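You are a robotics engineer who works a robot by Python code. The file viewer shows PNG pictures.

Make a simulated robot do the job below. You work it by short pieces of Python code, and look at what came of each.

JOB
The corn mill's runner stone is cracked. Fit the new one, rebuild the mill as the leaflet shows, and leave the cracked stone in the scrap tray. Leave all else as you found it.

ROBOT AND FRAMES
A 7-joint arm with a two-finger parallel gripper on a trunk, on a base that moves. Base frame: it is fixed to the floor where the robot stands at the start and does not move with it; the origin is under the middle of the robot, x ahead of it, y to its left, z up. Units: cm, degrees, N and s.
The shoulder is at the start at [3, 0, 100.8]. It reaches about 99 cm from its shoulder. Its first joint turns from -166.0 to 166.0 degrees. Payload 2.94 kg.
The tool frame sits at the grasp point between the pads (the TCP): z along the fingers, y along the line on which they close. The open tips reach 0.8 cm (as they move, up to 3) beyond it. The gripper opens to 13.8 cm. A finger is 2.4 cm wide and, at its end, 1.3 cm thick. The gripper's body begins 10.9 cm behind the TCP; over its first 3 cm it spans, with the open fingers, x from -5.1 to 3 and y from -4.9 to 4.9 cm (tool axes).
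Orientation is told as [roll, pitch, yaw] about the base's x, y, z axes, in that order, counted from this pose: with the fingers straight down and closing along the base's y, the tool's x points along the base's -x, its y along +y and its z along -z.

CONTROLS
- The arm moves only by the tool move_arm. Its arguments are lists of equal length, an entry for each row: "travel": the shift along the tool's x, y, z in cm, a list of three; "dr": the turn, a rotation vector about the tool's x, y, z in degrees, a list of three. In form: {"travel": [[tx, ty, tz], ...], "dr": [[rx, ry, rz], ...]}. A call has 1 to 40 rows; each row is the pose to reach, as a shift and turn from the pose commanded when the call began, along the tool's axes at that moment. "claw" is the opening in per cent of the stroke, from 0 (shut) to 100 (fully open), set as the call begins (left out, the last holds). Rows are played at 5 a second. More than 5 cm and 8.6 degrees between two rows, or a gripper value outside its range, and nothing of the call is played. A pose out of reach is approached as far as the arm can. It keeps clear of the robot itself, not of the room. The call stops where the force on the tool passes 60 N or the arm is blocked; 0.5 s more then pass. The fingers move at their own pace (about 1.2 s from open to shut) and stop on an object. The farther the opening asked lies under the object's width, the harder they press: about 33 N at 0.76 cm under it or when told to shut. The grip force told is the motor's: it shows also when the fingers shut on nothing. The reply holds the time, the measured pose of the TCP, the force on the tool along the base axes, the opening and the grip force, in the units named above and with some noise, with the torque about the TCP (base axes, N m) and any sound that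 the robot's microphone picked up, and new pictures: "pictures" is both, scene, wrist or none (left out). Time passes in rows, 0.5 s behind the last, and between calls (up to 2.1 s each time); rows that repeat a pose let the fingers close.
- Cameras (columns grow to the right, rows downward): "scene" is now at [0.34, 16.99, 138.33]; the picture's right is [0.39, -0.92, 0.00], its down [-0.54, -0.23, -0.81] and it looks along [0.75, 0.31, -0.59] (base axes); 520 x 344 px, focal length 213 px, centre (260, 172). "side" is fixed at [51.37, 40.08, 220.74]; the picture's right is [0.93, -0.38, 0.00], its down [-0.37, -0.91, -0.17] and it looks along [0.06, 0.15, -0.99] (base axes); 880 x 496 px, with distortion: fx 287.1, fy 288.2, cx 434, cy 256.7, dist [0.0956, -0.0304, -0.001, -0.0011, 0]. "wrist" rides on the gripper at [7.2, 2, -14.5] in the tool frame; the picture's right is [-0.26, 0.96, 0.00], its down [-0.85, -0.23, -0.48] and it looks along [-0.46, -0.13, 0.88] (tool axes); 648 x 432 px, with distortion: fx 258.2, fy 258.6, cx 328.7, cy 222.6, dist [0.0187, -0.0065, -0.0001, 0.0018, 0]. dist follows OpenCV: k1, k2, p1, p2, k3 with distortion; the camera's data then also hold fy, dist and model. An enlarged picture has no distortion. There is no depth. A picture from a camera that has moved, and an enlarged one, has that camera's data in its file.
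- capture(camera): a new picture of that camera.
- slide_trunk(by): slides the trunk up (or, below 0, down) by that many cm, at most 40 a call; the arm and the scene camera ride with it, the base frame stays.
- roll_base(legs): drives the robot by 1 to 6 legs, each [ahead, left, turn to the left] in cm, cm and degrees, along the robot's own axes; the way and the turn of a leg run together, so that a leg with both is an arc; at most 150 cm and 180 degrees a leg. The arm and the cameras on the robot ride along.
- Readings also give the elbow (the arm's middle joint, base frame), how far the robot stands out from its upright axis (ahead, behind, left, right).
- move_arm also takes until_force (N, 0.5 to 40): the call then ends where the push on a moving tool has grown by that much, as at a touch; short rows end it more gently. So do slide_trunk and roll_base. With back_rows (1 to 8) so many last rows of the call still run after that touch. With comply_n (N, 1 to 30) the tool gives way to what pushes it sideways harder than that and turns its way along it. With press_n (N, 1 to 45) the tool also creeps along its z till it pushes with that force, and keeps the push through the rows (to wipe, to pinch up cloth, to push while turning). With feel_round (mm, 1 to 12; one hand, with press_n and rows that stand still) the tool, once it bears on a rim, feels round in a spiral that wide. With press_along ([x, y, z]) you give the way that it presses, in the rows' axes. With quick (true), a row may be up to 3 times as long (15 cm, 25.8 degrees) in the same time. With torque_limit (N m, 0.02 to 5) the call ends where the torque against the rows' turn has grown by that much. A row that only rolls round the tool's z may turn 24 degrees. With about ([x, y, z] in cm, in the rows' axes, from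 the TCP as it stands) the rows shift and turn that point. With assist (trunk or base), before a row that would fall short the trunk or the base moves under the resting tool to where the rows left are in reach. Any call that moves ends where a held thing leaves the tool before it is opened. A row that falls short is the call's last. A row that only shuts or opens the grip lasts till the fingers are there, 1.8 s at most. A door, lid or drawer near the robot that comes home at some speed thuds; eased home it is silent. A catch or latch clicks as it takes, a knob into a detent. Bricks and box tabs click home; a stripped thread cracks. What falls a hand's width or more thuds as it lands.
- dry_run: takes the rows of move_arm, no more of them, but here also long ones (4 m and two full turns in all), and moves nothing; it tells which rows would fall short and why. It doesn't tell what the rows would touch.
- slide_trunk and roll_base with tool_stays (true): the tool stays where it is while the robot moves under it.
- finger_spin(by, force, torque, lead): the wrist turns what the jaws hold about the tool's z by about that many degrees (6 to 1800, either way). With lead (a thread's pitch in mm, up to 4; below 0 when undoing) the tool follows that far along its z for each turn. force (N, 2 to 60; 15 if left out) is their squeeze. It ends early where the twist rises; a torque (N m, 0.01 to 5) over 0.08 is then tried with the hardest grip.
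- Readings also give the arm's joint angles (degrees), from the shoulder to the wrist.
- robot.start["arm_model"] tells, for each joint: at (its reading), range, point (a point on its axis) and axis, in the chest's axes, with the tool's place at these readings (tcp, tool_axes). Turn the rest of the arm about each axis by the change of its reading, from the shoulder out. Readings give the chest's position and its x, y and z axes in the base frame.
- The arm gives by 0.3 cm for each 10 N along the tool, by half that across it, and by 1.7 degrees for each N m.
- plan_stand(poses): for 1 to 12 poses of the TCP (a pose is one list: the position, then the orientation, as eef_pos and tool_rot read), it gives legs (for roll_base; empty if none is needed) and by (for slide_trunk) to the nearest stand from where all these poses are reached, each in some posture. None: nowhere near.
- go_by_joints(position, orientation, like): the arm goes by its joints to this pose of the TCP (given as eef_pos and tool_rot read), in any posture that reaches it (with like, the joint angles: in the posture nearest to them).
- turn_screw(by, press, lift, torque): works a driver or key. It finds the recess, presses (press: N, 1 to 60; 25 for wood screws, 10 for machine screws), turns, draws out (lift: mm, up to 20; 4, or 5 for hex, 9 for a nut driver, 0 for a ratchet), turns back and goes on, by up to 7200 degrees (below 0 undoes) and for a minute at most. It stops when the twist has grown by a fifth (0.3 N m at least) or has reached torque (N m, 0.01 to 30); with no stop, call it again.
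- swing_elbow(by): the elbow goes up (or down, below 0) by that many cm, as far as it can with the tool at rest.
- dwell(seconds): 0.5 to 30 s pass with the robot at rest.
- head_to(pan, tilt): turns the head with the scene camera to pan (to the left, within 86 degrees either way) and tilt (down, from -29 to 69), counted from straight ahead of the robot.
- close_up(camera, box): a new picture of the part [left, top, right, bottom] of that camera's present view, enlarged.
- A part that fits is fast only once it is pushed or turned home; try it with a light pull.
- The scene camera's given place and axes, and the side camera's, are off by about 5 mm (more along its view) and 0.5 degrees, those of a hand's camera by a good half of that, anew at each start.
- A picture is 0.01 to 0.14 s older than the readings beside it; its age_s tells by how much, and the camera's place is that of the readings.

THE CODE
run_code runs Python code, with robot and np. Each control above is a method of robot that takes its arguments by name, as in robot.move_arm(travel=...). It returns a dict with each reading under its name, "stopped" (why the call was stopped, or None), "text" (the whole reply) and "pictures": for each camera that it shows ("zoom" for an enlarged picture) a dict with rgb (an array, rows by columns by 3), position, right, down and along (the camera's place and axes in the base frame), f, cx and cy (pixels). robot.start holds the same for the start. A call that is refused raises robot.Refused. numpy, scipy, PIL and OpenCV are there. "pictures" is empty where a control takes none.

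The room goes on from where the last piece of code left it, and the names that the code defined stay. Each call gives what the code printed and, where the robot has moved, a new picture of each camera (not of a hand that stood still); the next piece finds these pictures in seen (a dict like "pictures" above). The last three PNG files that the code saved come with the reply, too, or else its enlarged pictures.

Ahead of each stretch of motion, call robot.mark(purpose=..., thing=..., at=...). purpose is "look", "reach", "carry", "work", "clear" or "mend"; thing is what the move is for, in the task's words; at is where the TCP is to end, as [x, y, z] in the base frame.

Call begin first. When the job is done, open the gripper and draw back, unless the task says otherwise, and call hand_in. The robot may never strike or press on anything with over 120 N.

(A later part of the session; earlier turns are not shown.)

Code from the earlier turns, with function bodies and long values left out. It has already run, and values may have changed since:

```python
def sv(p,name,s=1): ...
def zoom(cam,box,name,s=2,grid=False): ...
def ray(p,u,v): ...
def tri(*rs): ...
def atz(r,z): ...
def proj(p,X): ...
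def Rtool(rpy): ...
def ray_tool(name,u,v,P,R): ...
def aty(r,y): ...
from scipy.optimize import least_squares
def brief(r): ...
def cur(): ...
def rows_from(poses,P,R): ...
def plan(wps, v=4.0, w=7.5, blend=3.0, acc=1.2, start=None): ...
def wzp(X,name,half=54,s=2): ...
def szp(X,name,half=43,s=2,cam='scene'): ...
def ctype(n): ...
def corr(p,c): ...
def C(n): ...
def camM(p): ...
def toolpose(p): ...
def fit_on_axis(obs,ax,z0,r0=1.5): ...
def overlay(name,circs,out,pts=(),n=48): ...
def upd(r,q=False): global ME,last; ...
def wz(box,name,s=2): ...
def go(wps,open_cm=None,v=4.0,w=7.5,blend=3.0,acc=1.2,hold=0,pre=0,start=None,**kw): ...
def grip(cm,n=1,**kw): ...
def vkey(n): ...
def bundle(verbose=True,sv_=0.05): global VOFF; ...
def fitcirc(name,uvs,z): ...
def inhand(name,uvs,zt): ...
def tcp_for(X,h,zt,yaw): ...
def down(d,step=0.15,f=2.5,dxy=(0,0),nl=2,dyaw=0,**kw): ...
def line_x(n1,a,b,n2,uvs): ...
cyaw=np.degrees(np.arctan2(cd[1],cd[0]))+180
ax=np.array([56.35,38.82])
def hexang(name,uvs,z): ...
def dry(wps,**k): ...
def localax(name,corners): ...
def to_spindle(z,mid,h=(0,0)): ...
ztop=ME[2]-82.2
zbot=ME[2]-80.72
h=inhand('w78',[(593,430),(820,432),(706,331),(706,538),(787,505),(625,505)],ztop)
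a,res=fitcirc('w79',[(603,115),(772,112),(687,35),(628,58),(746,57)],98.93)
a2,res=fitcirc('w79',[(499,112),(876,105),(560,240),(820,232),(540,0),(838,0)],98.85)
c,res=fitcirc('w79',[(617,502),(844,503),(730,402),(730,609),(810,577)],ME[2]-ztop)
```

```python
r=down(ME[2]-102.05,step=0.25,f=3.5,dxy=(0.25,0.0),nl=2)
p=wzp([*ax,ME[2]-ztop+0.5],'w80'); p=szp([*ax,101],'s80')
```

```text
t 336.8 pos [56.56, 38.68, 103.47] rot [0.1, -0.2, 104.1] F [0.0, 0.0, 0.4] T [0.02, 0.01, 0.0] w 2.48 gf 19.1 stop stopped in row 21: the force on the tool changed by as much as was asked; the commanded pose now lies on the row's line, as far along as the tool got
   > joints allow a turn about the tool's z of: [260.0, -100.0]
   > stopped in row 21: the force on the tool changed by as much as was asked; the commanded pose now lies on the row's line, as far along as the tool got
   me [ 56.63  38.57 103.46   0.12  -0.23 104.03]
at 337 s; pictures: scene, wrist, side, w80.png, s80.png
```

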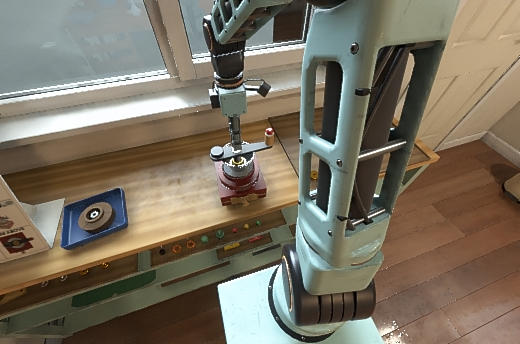

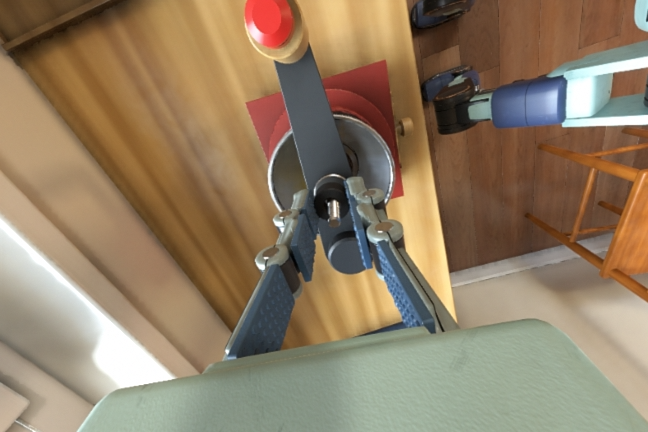

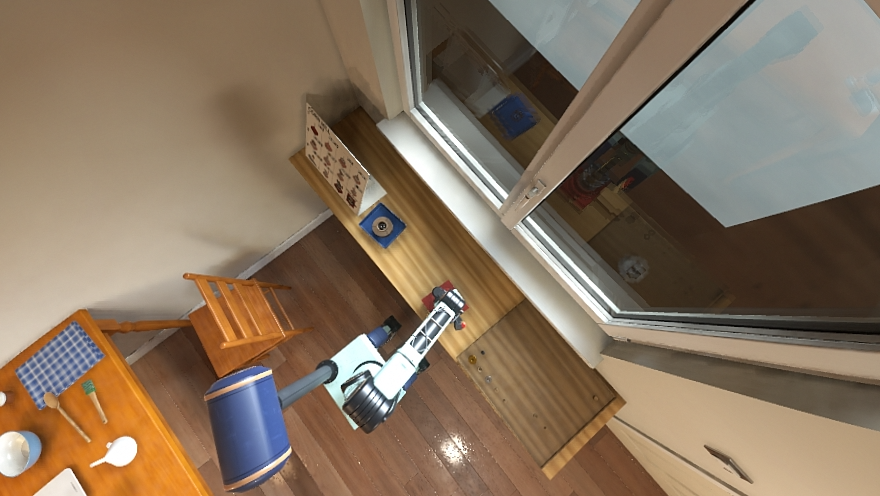

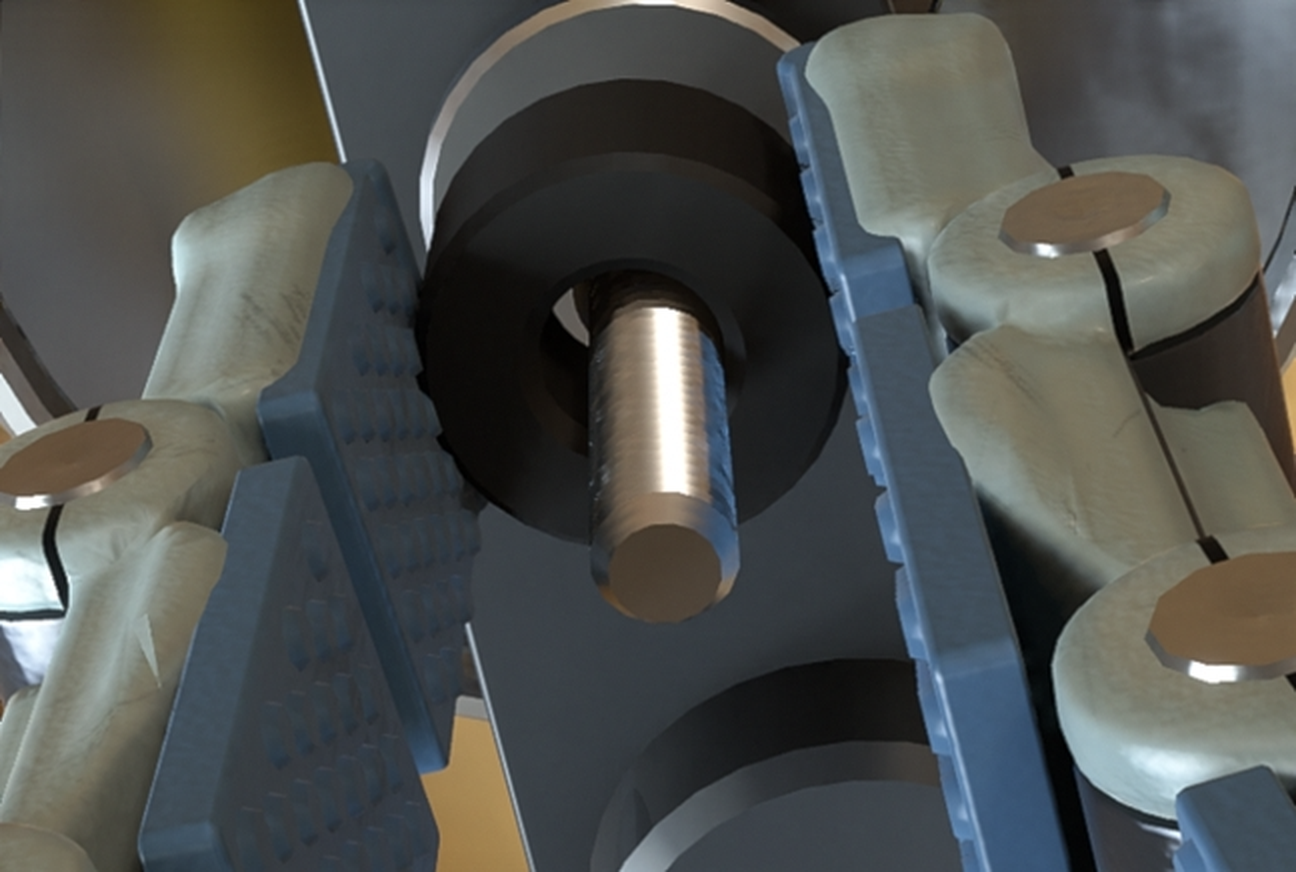

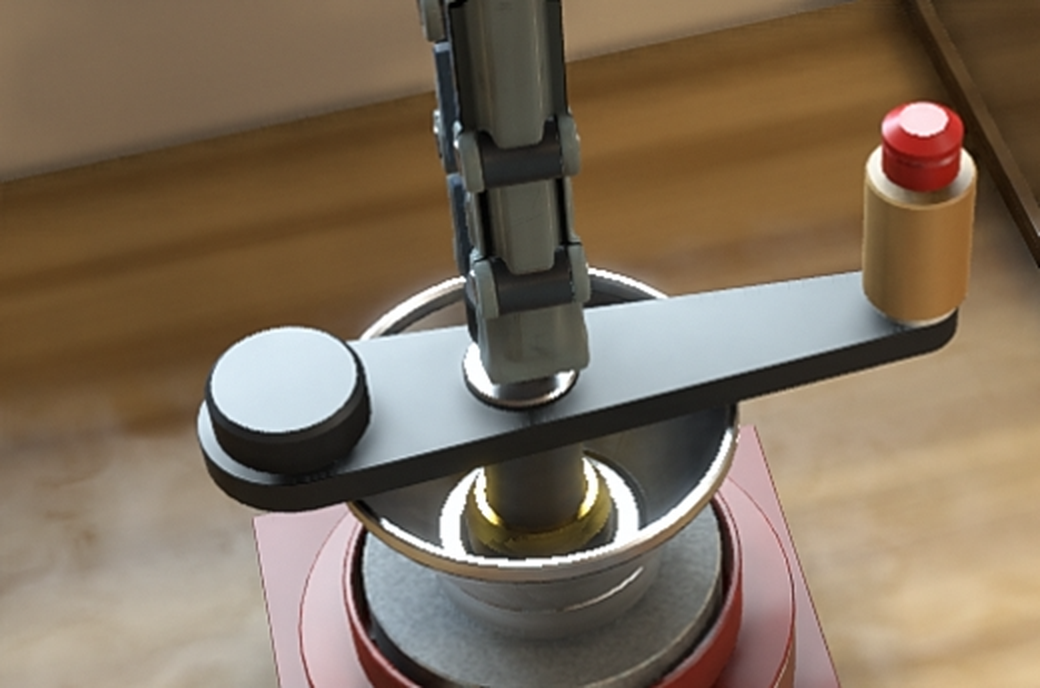

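```python
c,res=fitcirc('w80',[(520,358),(747,359),(633,258),(555,288),(714,289)],ME[2]-ztop); print(c,res)
print('pred',(ME[:3]+Rtool(ME[3:])@[h[0],h[1],ztop]))
s=atz(ray(C('w80'),664,572),103.91); print(s, s[:2]-c[:2])
```

```text
[56.61 38.62  0.67] 0.003
pred [ 56.61  38.62 101.68]
[ 56.48  38.79 103.91] [-0.13  0.16]
at 337 s; pictures: none, as the robot has not moved
```

```python
r=down(1.5,step=0.15,f=4,dxy=(-0.13,0.16),nl=1)
p=wzp([*ax,ME[2]-ztop+0.8],'w81'); p=szp([*ax,101],'s81')
```

```text
t 339.1 pos [56.38, 38.97, 102.42] rot [0.2, -0.1, 104.1] F [-0.6, -3.1, -1.8] T [-0.02, -0.01, -0.02] w 2.48 gf 18.8 stop stopped in row 9: the force on the tool changed by as much as was asked; the commanded pose now lies on the row's line, as far along as the tool got
   > joints allow a turn about the tool's z of: [260.0, -100.0]
   > stopped in row 9: the force on the tool changed by as much as was asked; the commanded pose now lies on the row's line, as far along as the tool got
   me [ 56.32  38.91 102.26   0.18  -0.1  104.06]
at 339 s; pictures: scene, wrist, side, w81.png, s81.png
```

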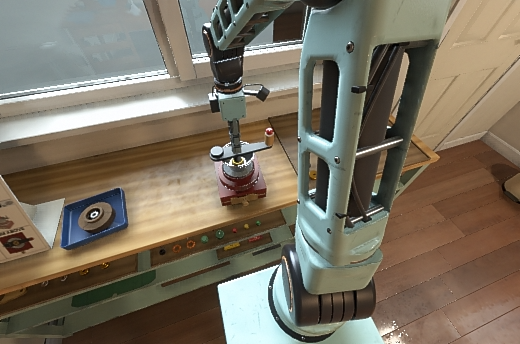

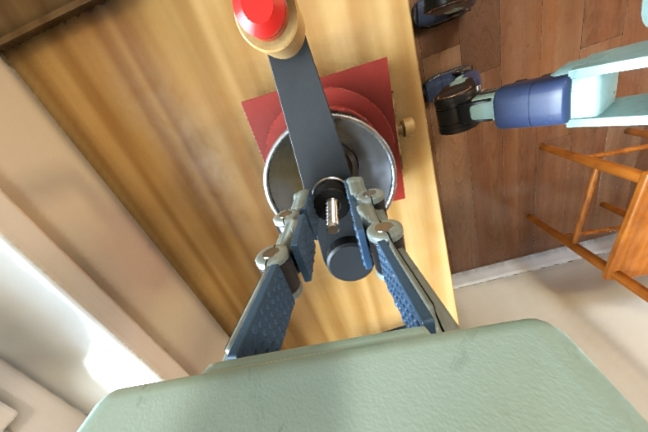

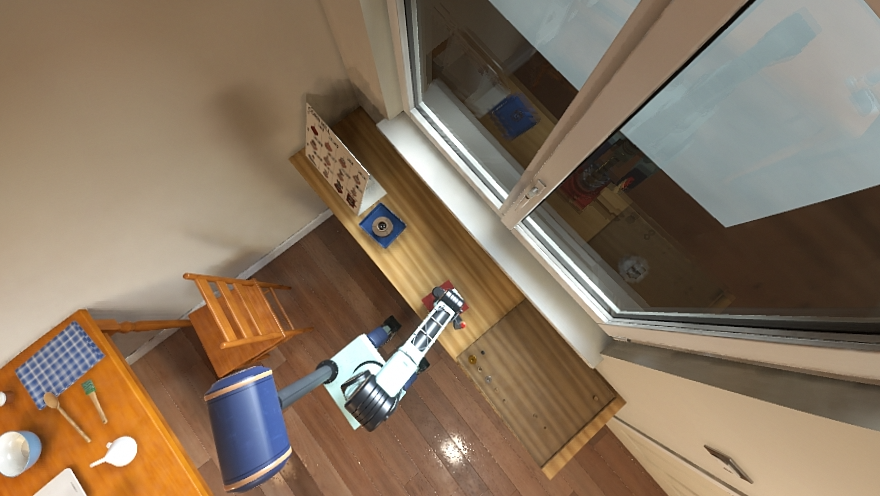

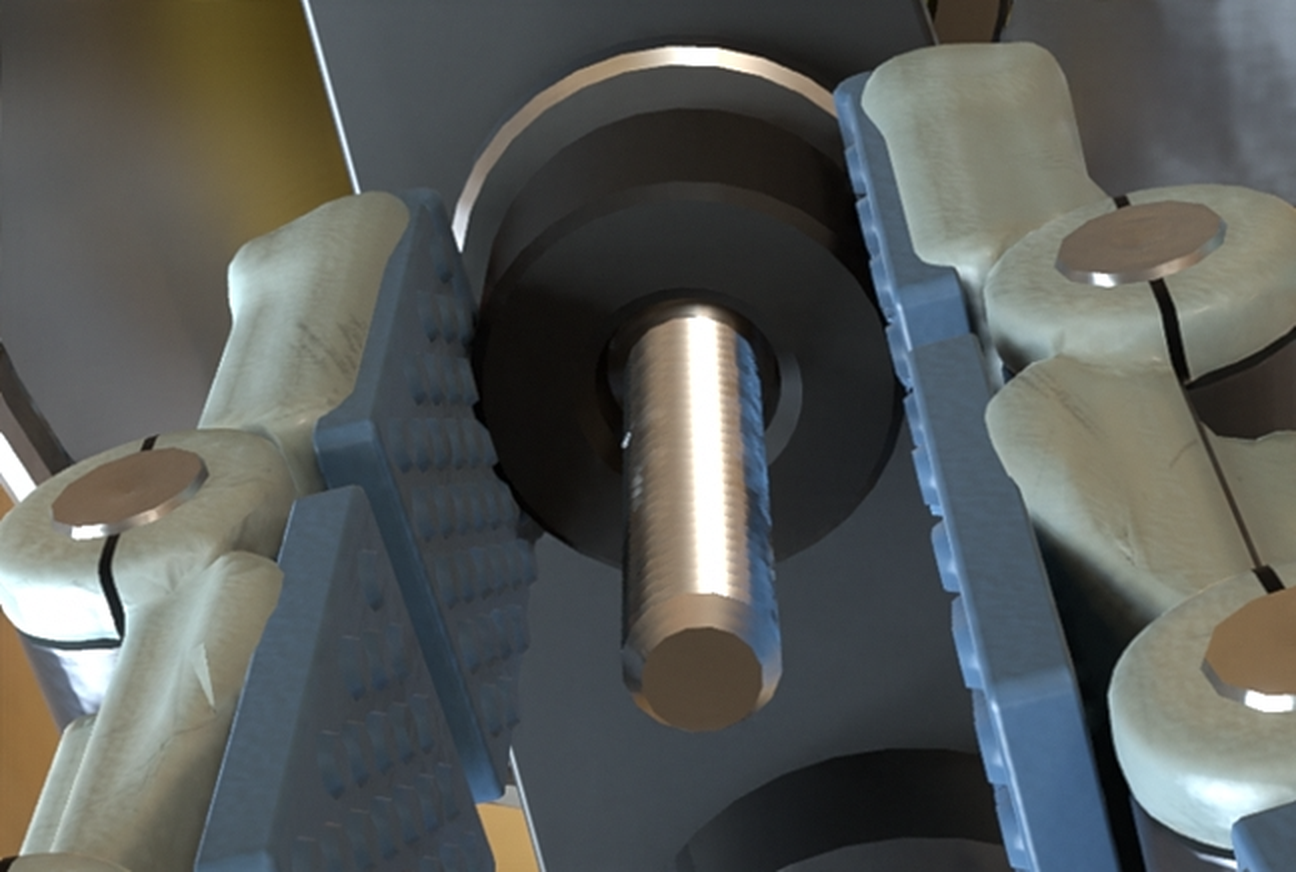

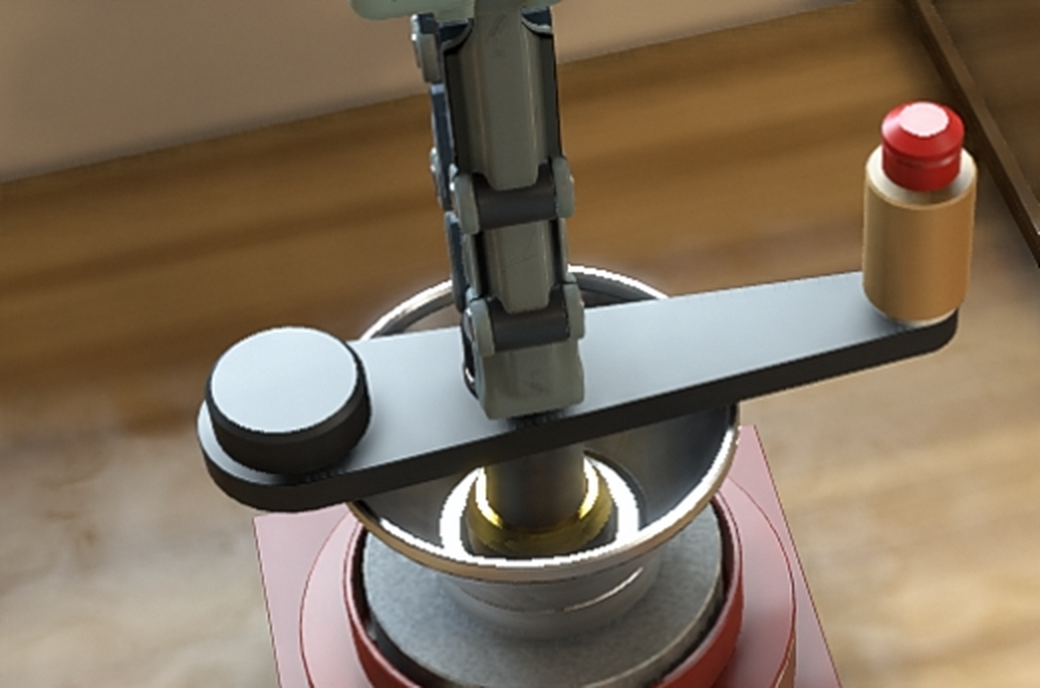

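```python
robot.mark(purpose='clear',thing='spacer',at=[float(ME[0]),float(ME[1]),111])
r=grip(4.6)
WXY=np.array([61.8,0.52])
robot.mark(purpose='reach',thing='upper washer',at=[*WXY.tolist(),84.25])
r=go([[*ME[:2],111,cyaw],[60.5,10,110.5,cyaw],[*WXY,97,cyaw],[*WXY,85.6,cyaw]],blend=[2.2,6,5],hold=1)
p=wzp([*WXY,81.8],'w82'); p=szp([*ax,101],'s82')
```

```text
t 339.9 pos [56.37, 39.08, 102.4] rot [0.2, -0.1, 104.1] F [-0.2, 0.1, -0.6] T [-0.03, -0.03, -0.02] w 4.66 gf 0.2 stop None
   > mean force: [-0.25, -0.64, -0.62]
   > joints allow a turn about the tool's z of: [260.0, -100.0]
   me [ 56.45  39.08 102.38   0.21  -0.13 104.06]
t 344.3 pos [61.84, 0.46, 85.75] rot [0.0, -0.1, 104.1] F [-0.4, 0.4, -1.2] T [-0.01, -0.05, 0.01] w 4.66 gf 0.0 stop None
   > joints allow a turn about the tool's z of: [350.0, -90.0]
   me [ 61.84   0.29  85.8    0.04  -0.08 104.05]
at 344 s; pictures: scene, wrist, side, w82.png, s82.png
```

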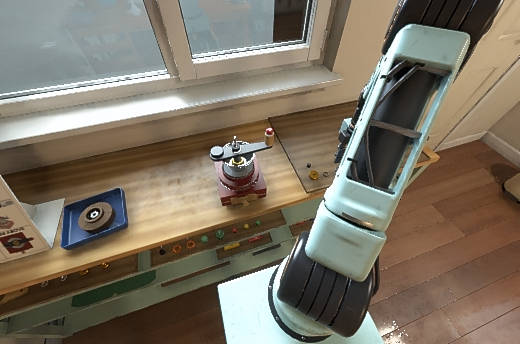

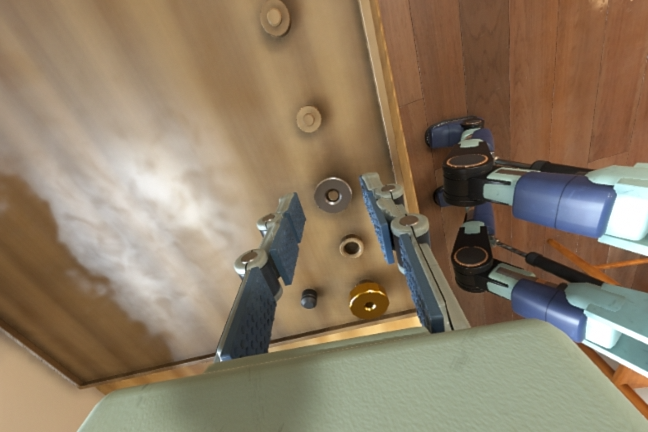

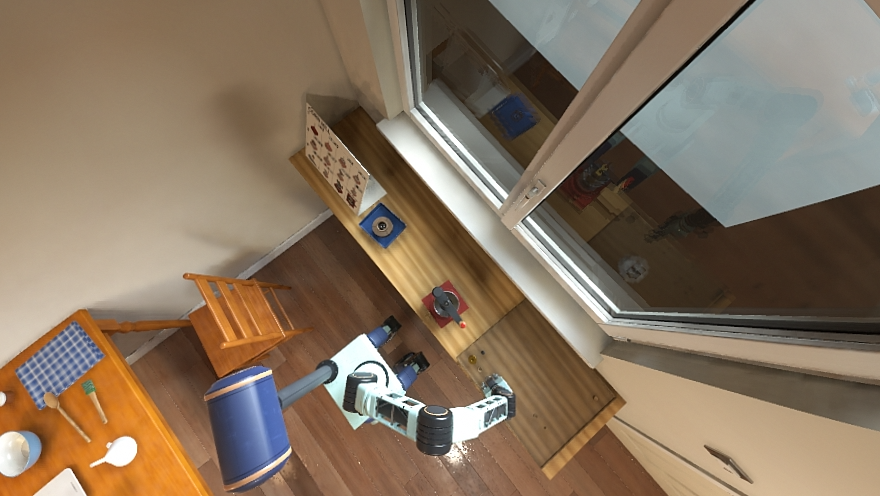

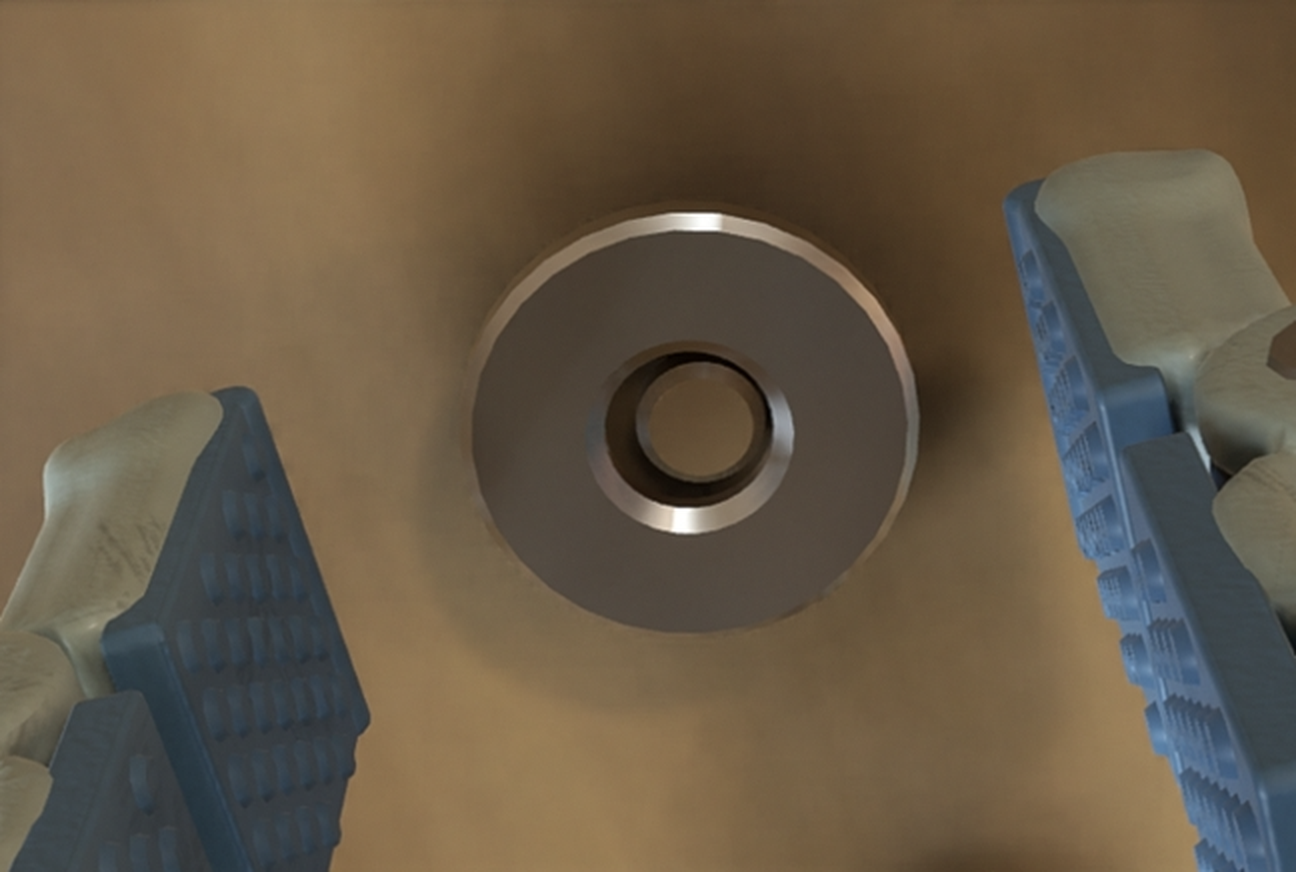

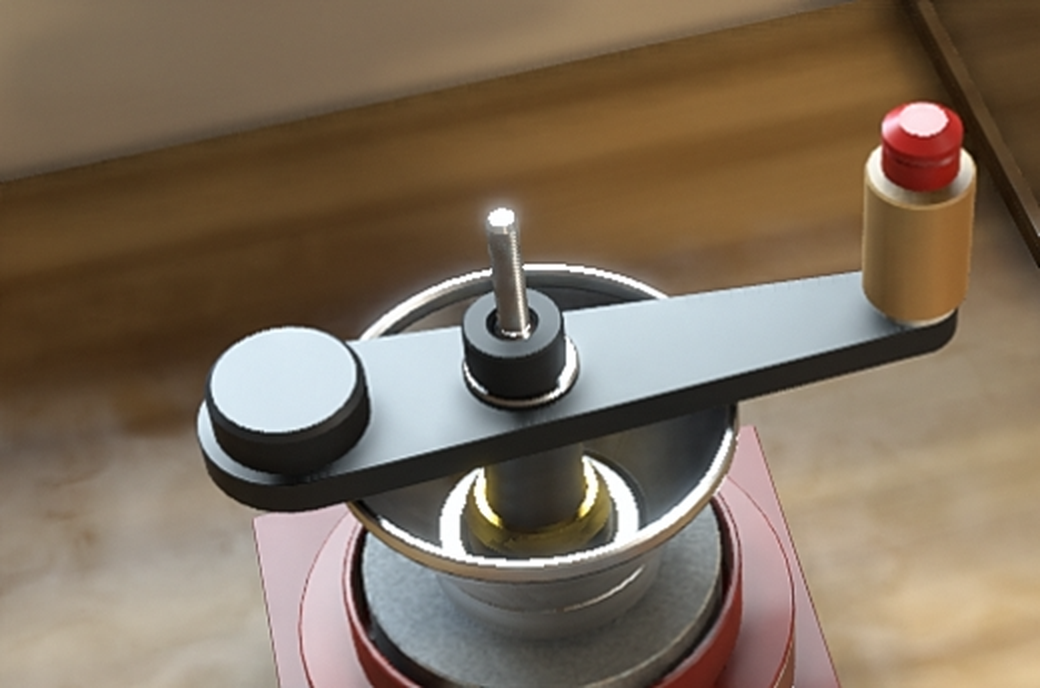

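```python
c,res=fitcirc('w82',[(586,436),(795,434),(690,340),(686,535),(763,505),(617,505)],81.8); print(c,res)
r=go([[c[0],c[1],84.3,cyaw]],hold=1)
r=grip(2.35)
p=wzp([*c[:2],81.8],'w83')
```

```text
[61.71  0.57  0.68] 0.01
t 345.2 pos [61.81, 0.92, 84.07] rot [0.0, -0.1, 104.5] F [-0.6, 0.7, 0.8] T [0.01, 0.0, -0.03] w 4.66 gf 0.0 stop None
   > joints allow a turn about the tool's z of: [350.0, -90.0]
   me [ 61.71   0.75  84.09   0.05  -0.12 104.54]
t 346.4 pos [61.8, 0.92, 84.06] rot [0.0, -0.1, 104.5] F [-0.9, -0.2, -0.3] T [-0.03, -0.02, -0.05] w 2.85 gf 19.3 stop None
   > mean force: [0.02, -0.05, 0.04]
   > joints allow a turn about the tool's z of: [350.0, -90.0]
   me [ 61.7    0.76  84.09   0.05  -0.12 104.55]
at 346 s; pictures: scene, wrist, side, w83.png
```

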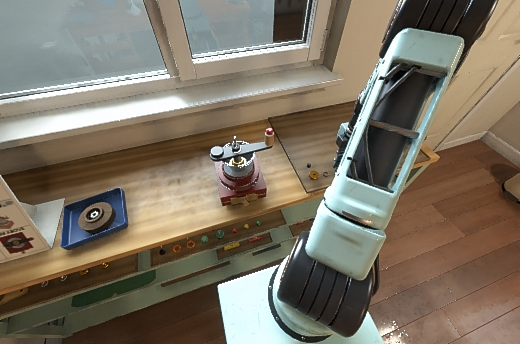

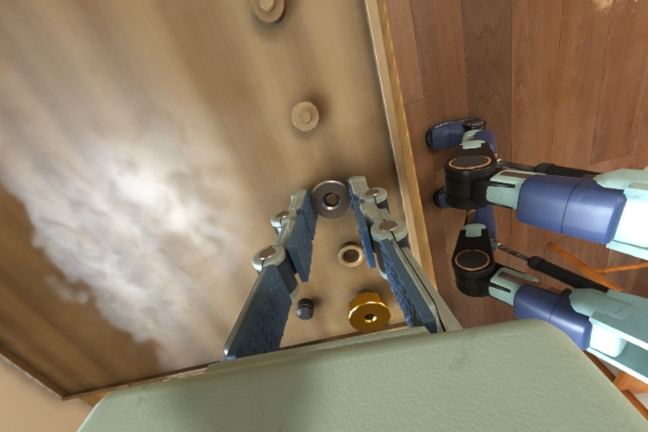

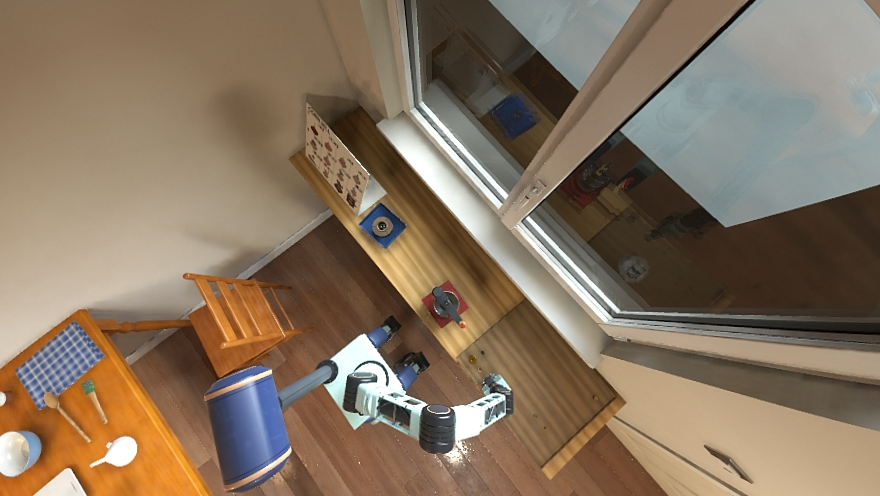

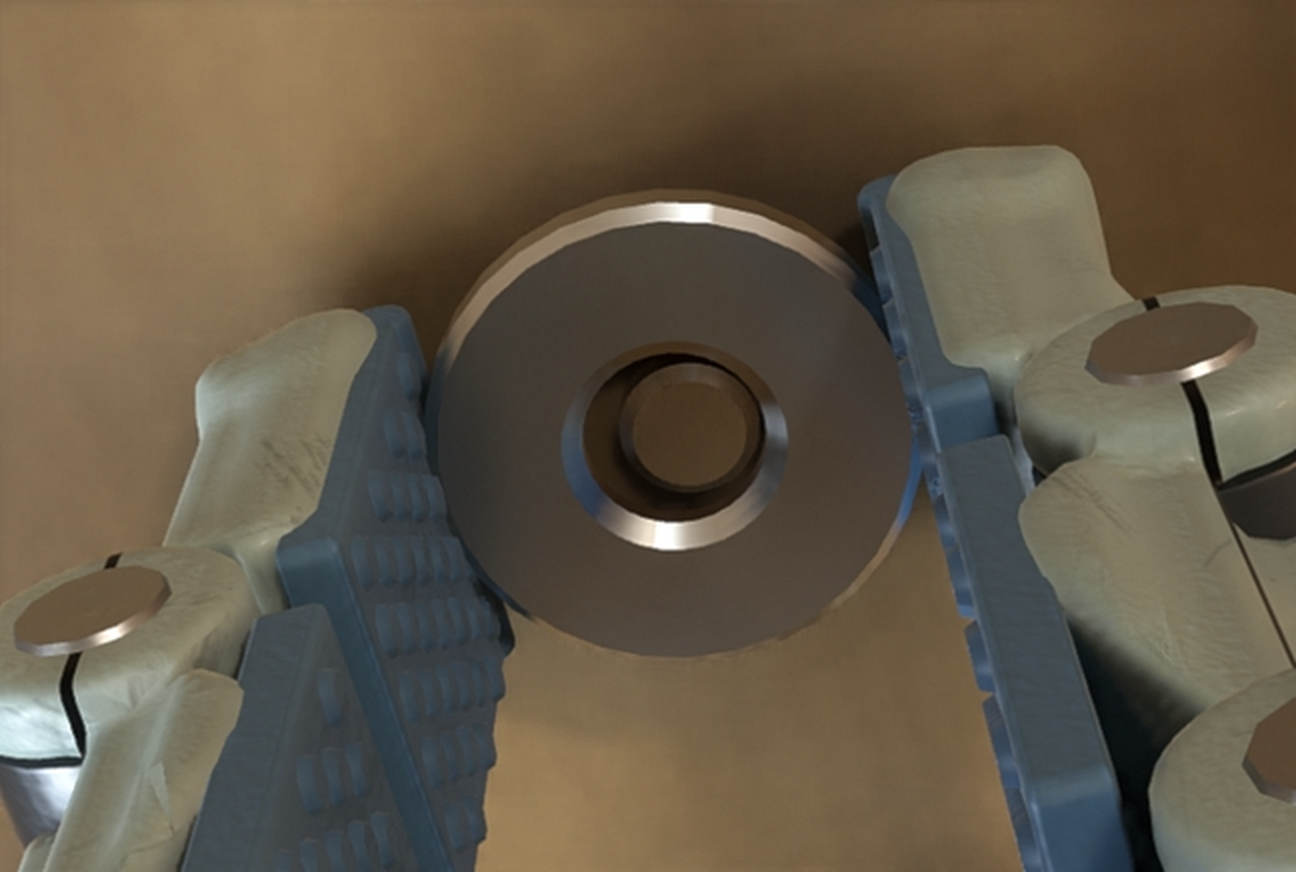

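```python
ztop=ME[2]-81.85; zbot=ztop+0.4
h=inhand('w83',[(561,445),(789,443),(675,341),(670,551),(755,519),(595,519)],ztop); print(h,ztop,zbot)
p=wzp([58.5,11,82.5],'w83n')
robot.mark(purpose='carry',thing='upper washer',at=[*map(float,ax),103.05])
r=to_spindle(103.91+zbot+0.5,[60.5,10],h[:2])
p=wzp([*ax,104.3],'w84'); p=szp([*ax,103],'s84')
```

```text
[ 0.12 -0.    0.68] 2.243576291713353 2.643576291713353
t 351.1 pos [56.5, 38.82, 107.04] rot [-0.3, 0.3, 104.0] F [0.4, -0.8, 0.4] T [0.04, 0.01, -0.01] w 2.85 gf 19.1 stop None
   > mean force: [-0.19, -0.02, -0.15]
   > joints allow a turn about the tool's z of: [260.0, -100.0]
   me [ 56.55  38.81 106.94  -0.29   0.26 104.06]
at 351 s; pictures: scene, wrist, side, w83n.png, w84.png, s84.png
```

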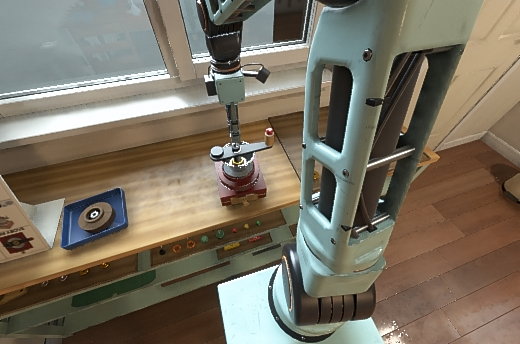

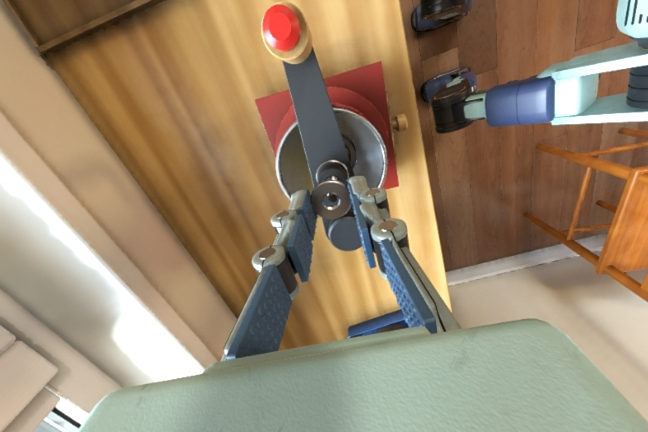

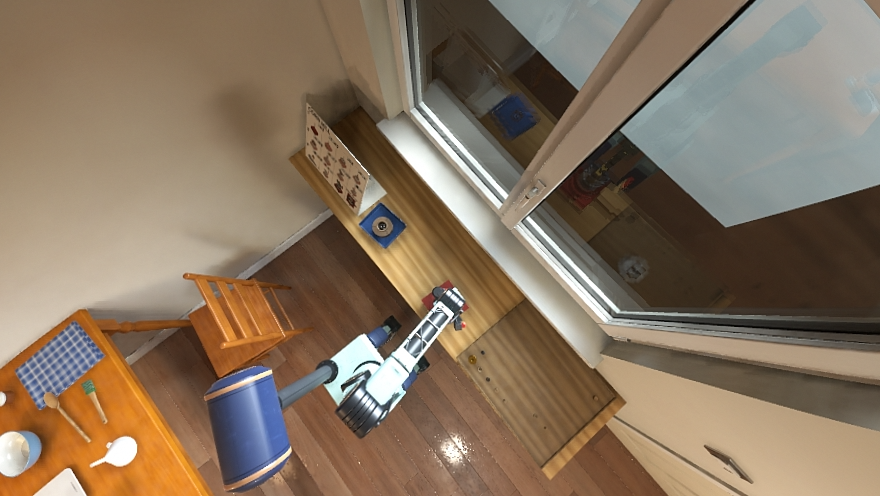

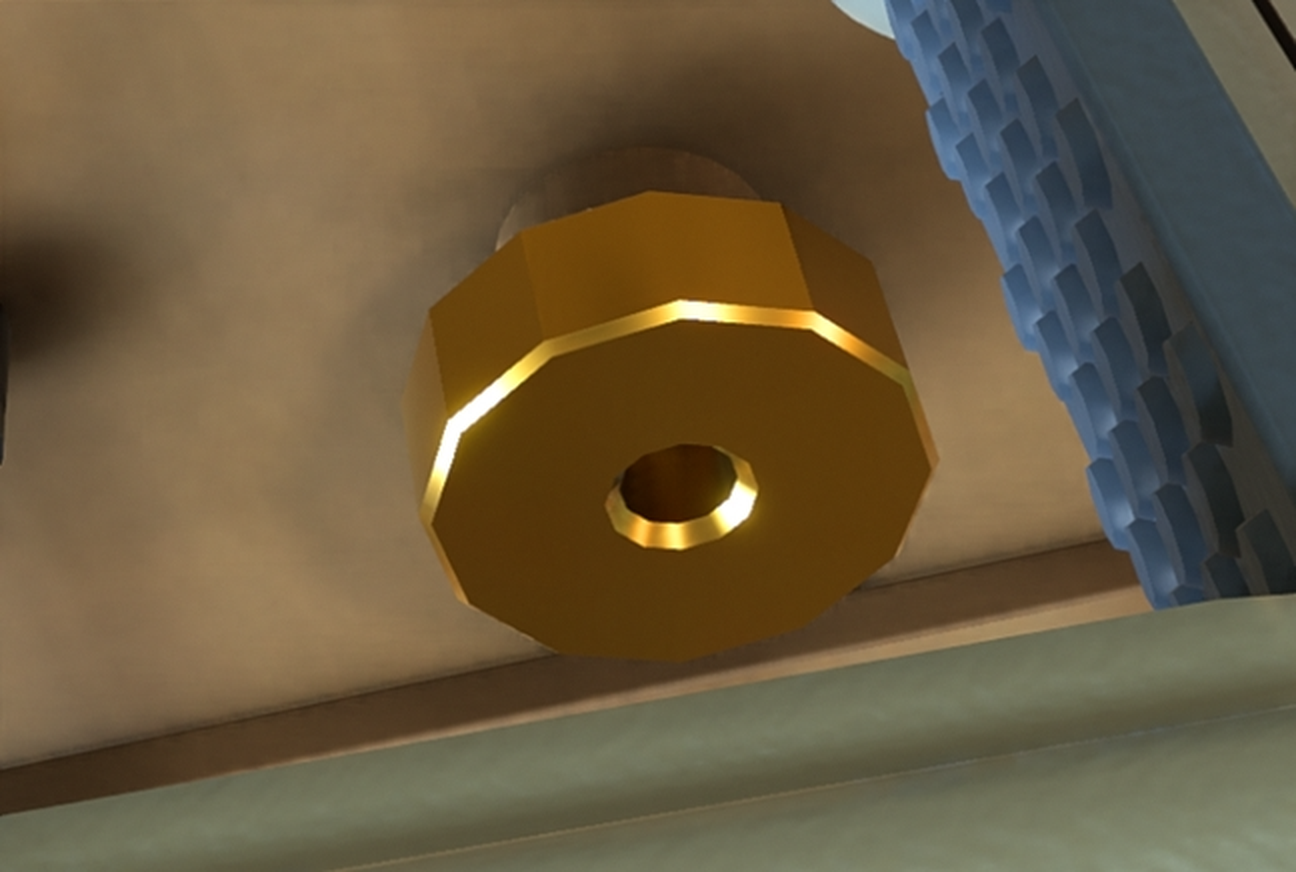

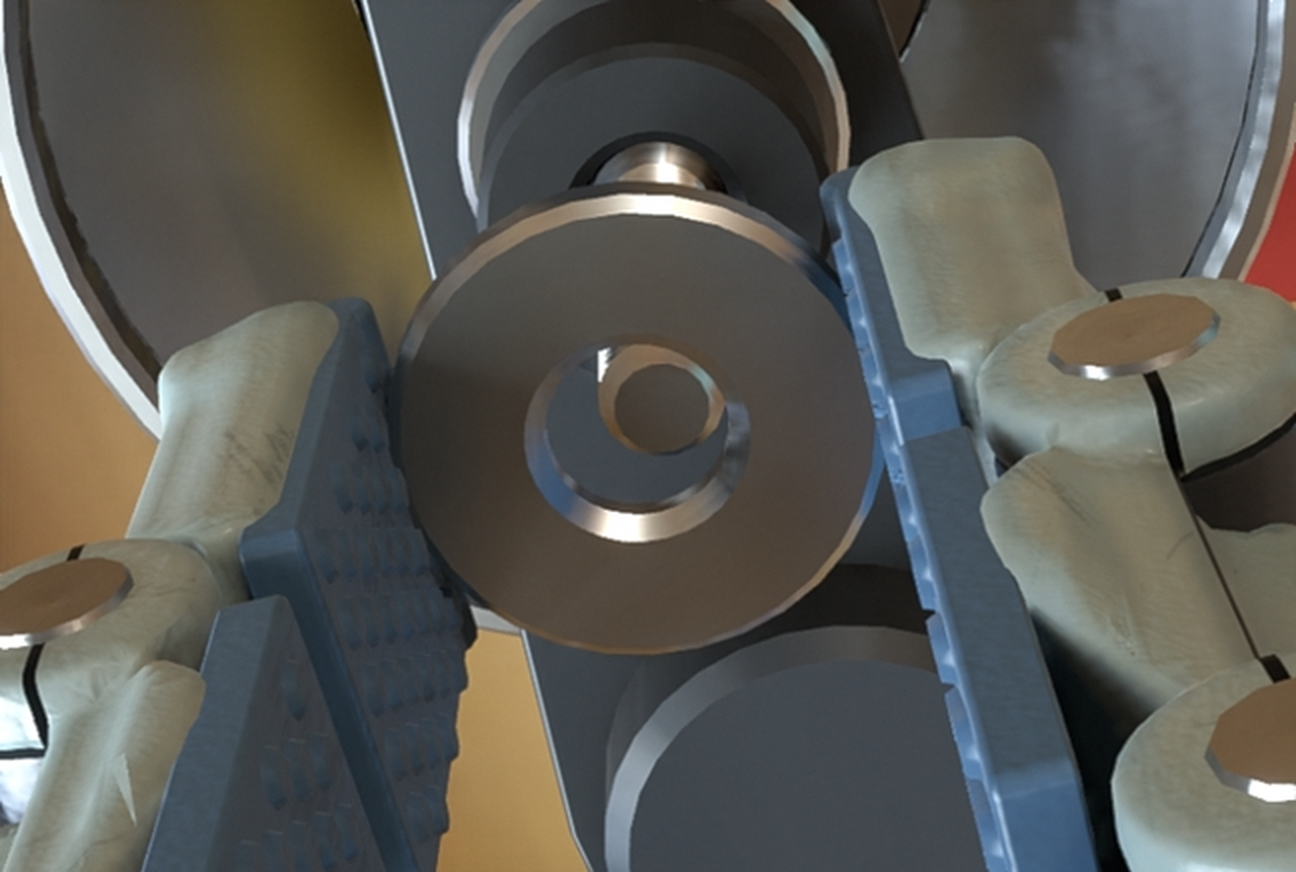

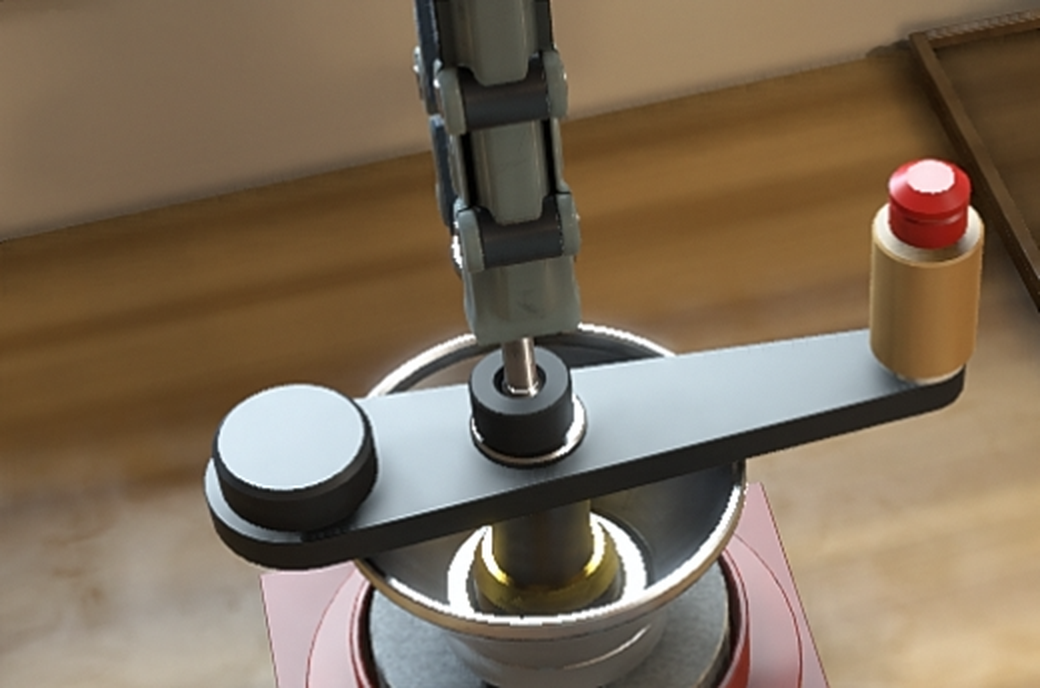

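```python
c,res=fitcirc('w84',[(524,437),(751,434),(637,333),(634,543),(717,510),(557,510)],ME[2]-ztop); print(c,res)
s=atz(ray(C('w84'),661,408),103.91); d=s[:2]-c[:2]; print(s,d)
r=down(ME[2]-102.85,step=0.25,f=3.5,dxy=np.clip(d*0.75,-.2,.2),nl=1)
p=wzp([*ax,ME[2]-ztop+0.8],'w85'); p=szp([*ax,101],'s85')
```

```text
[56.59 38.69  0.68] 0.01
[ 56.45  38.83 103.91] [-0.15  0.14]
t 355.4 pos [56.24, 38.99, 103.01] rot [-0.3, 0.3, 104.0] F [-0.6, -0.1, 1.0] T [0.02, 0.05, 0.02] w 2.85 gf 19.3 stop stopped in row 17: the force on the tool changed by as much as was asked; the commanded pose now lies on the row's line, as far along as the tool got
   > joints allow a turn about the tool's z of: [260.0, -100.0]
   > stopped in row 17: the force on the tool changed by as much as was asked; the commanded pose now lies on the row's line, as far along as the tool got
   me [ 56.17  38.92 102.96  -0.23   0.19 104.12]
at 355 s; pictures: scene, wrist, side, w85.png, s85.png
```

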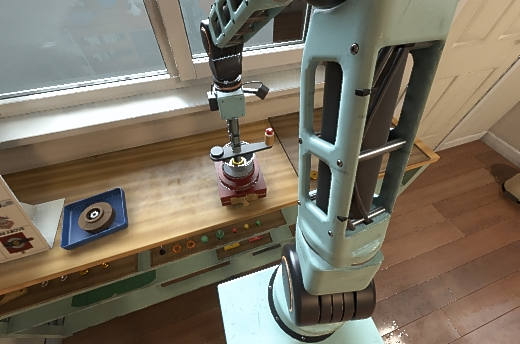

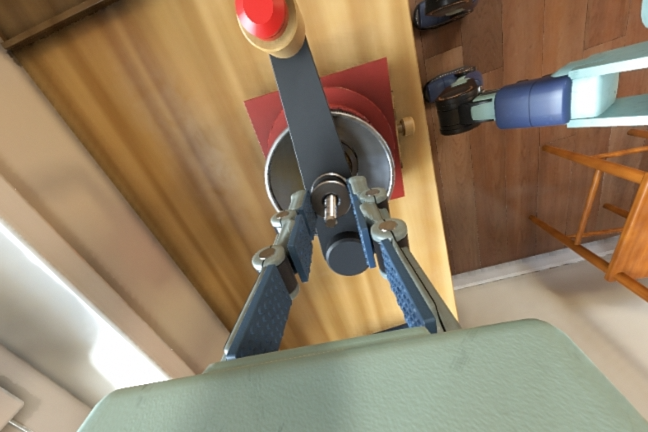

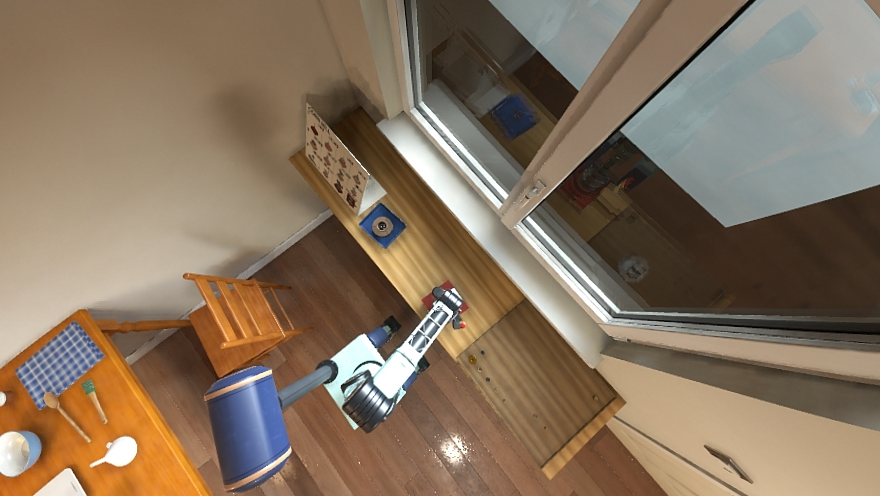

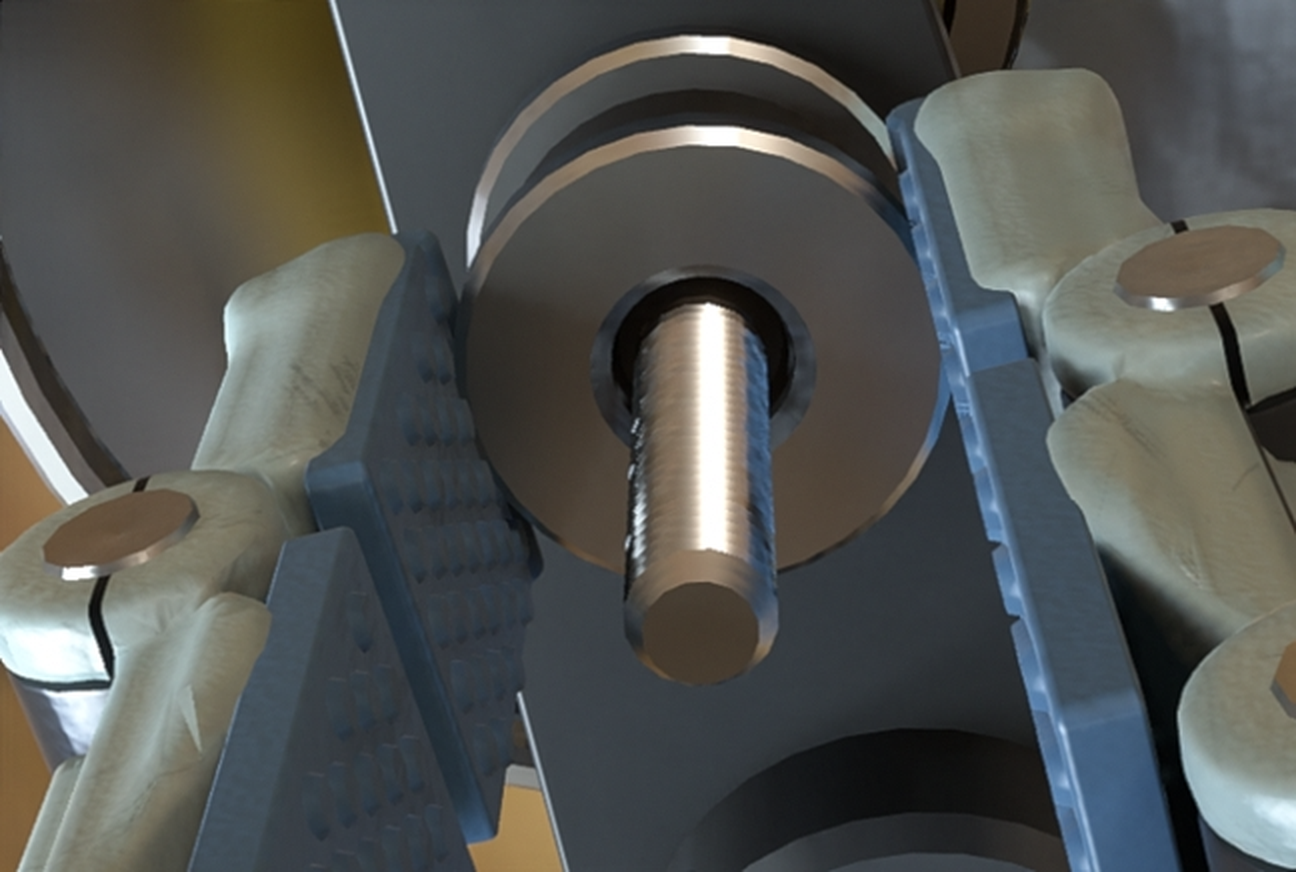

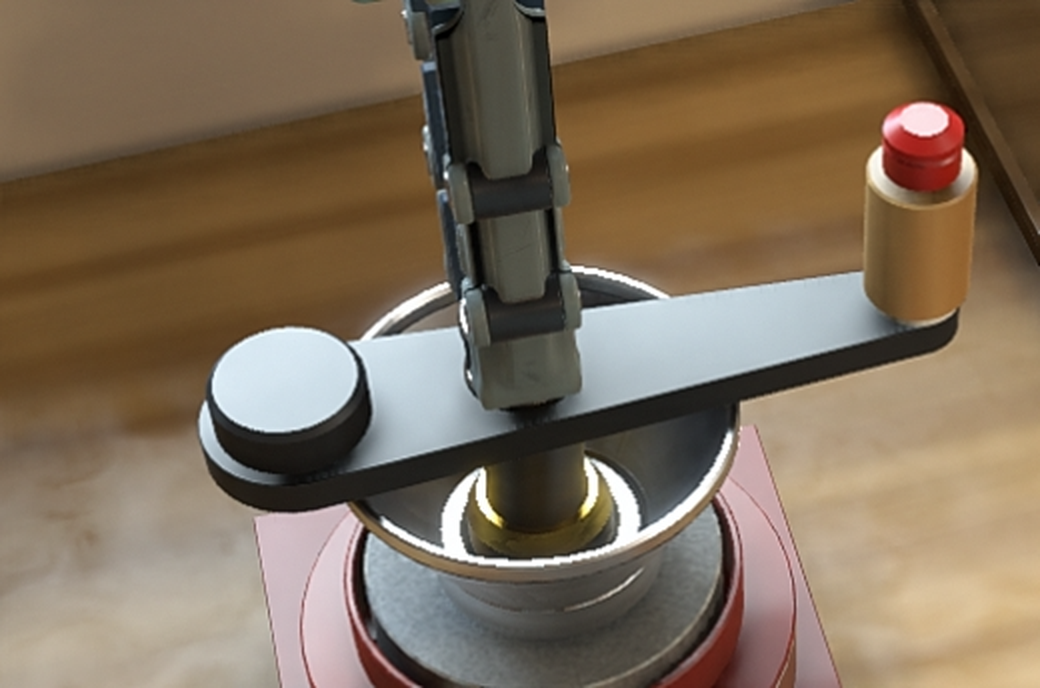

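```python
from scipy.spatial.transform import Rotation as Rot
def nutfit(name,uvs,ks,X0,r=None,z=None):
    cam=C(name); best=None
    for sg in (1,-1):
      for a0 in range(0,360,30):
        def f(q):
            R=Rot.from_rotvec(np.radians([q[3],q[4],0])).as_matrix()
            rr=q[6] if r is None else r; X=np.array([q[0],q[1],q[2] if z is None else z]); o=[]
            for uv,k in zip(uvs,ks):
                a=np.radians(q[5]+sg*30*k); o+=list(np.array(proj(cam,X+R@[rr*np.cos(a),rr*np.sin(a),0]))-uv)
            return np.r_[o,1e-3*(q[2]-X0[2]),1e-3*(q[6]-1.8)]
        s=least_squares(f,[*X0,0,0,a0,1.8])
        if abs(s.x[3])<30 and abs(s.x[4])<30 and s.x[6]>0 and (best is None or s.cost<best.cost): best=s
    q=best.x; return q[:3].round(3),q[3:5].round(2),round((q[5]+15)%30,2),round(q[6],3),round(float(np.abs(best.fun).max()),2)
uv=[(681,319),(810,329),(901,386),(930,470),(895,556),(680,660),(555,652),(468,602),(432,523),(460,433),(553,356)]
ks=[0,1,2,3,4,6,7,8,9,10,11]
print(nutfit('w83n',uv,ks,[58.5,11,83.2],r=1.8))
uvo=[(679,299),(814,311),(908,372),(939,461),(420,513),(447,420),(544,341)]; kso=[0,1,2,3,9,10,11]
print(nutfit('w83n',uvo,kso,[58.5,11,83.2],r=1.9))
```

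```text
(array([58.49, 10.97, 83.29]), array([-1.25, -3.76]), np.float64(18.77), np.float64(1.8), 3.94)
(array([58.45, 11.2 , 83.  ]), array([-0.67, -3.3 ]), np.float64(19.03), np.float64(1.8), 1.7)
at 355 s; pictures: none, as the robot has not moved
```

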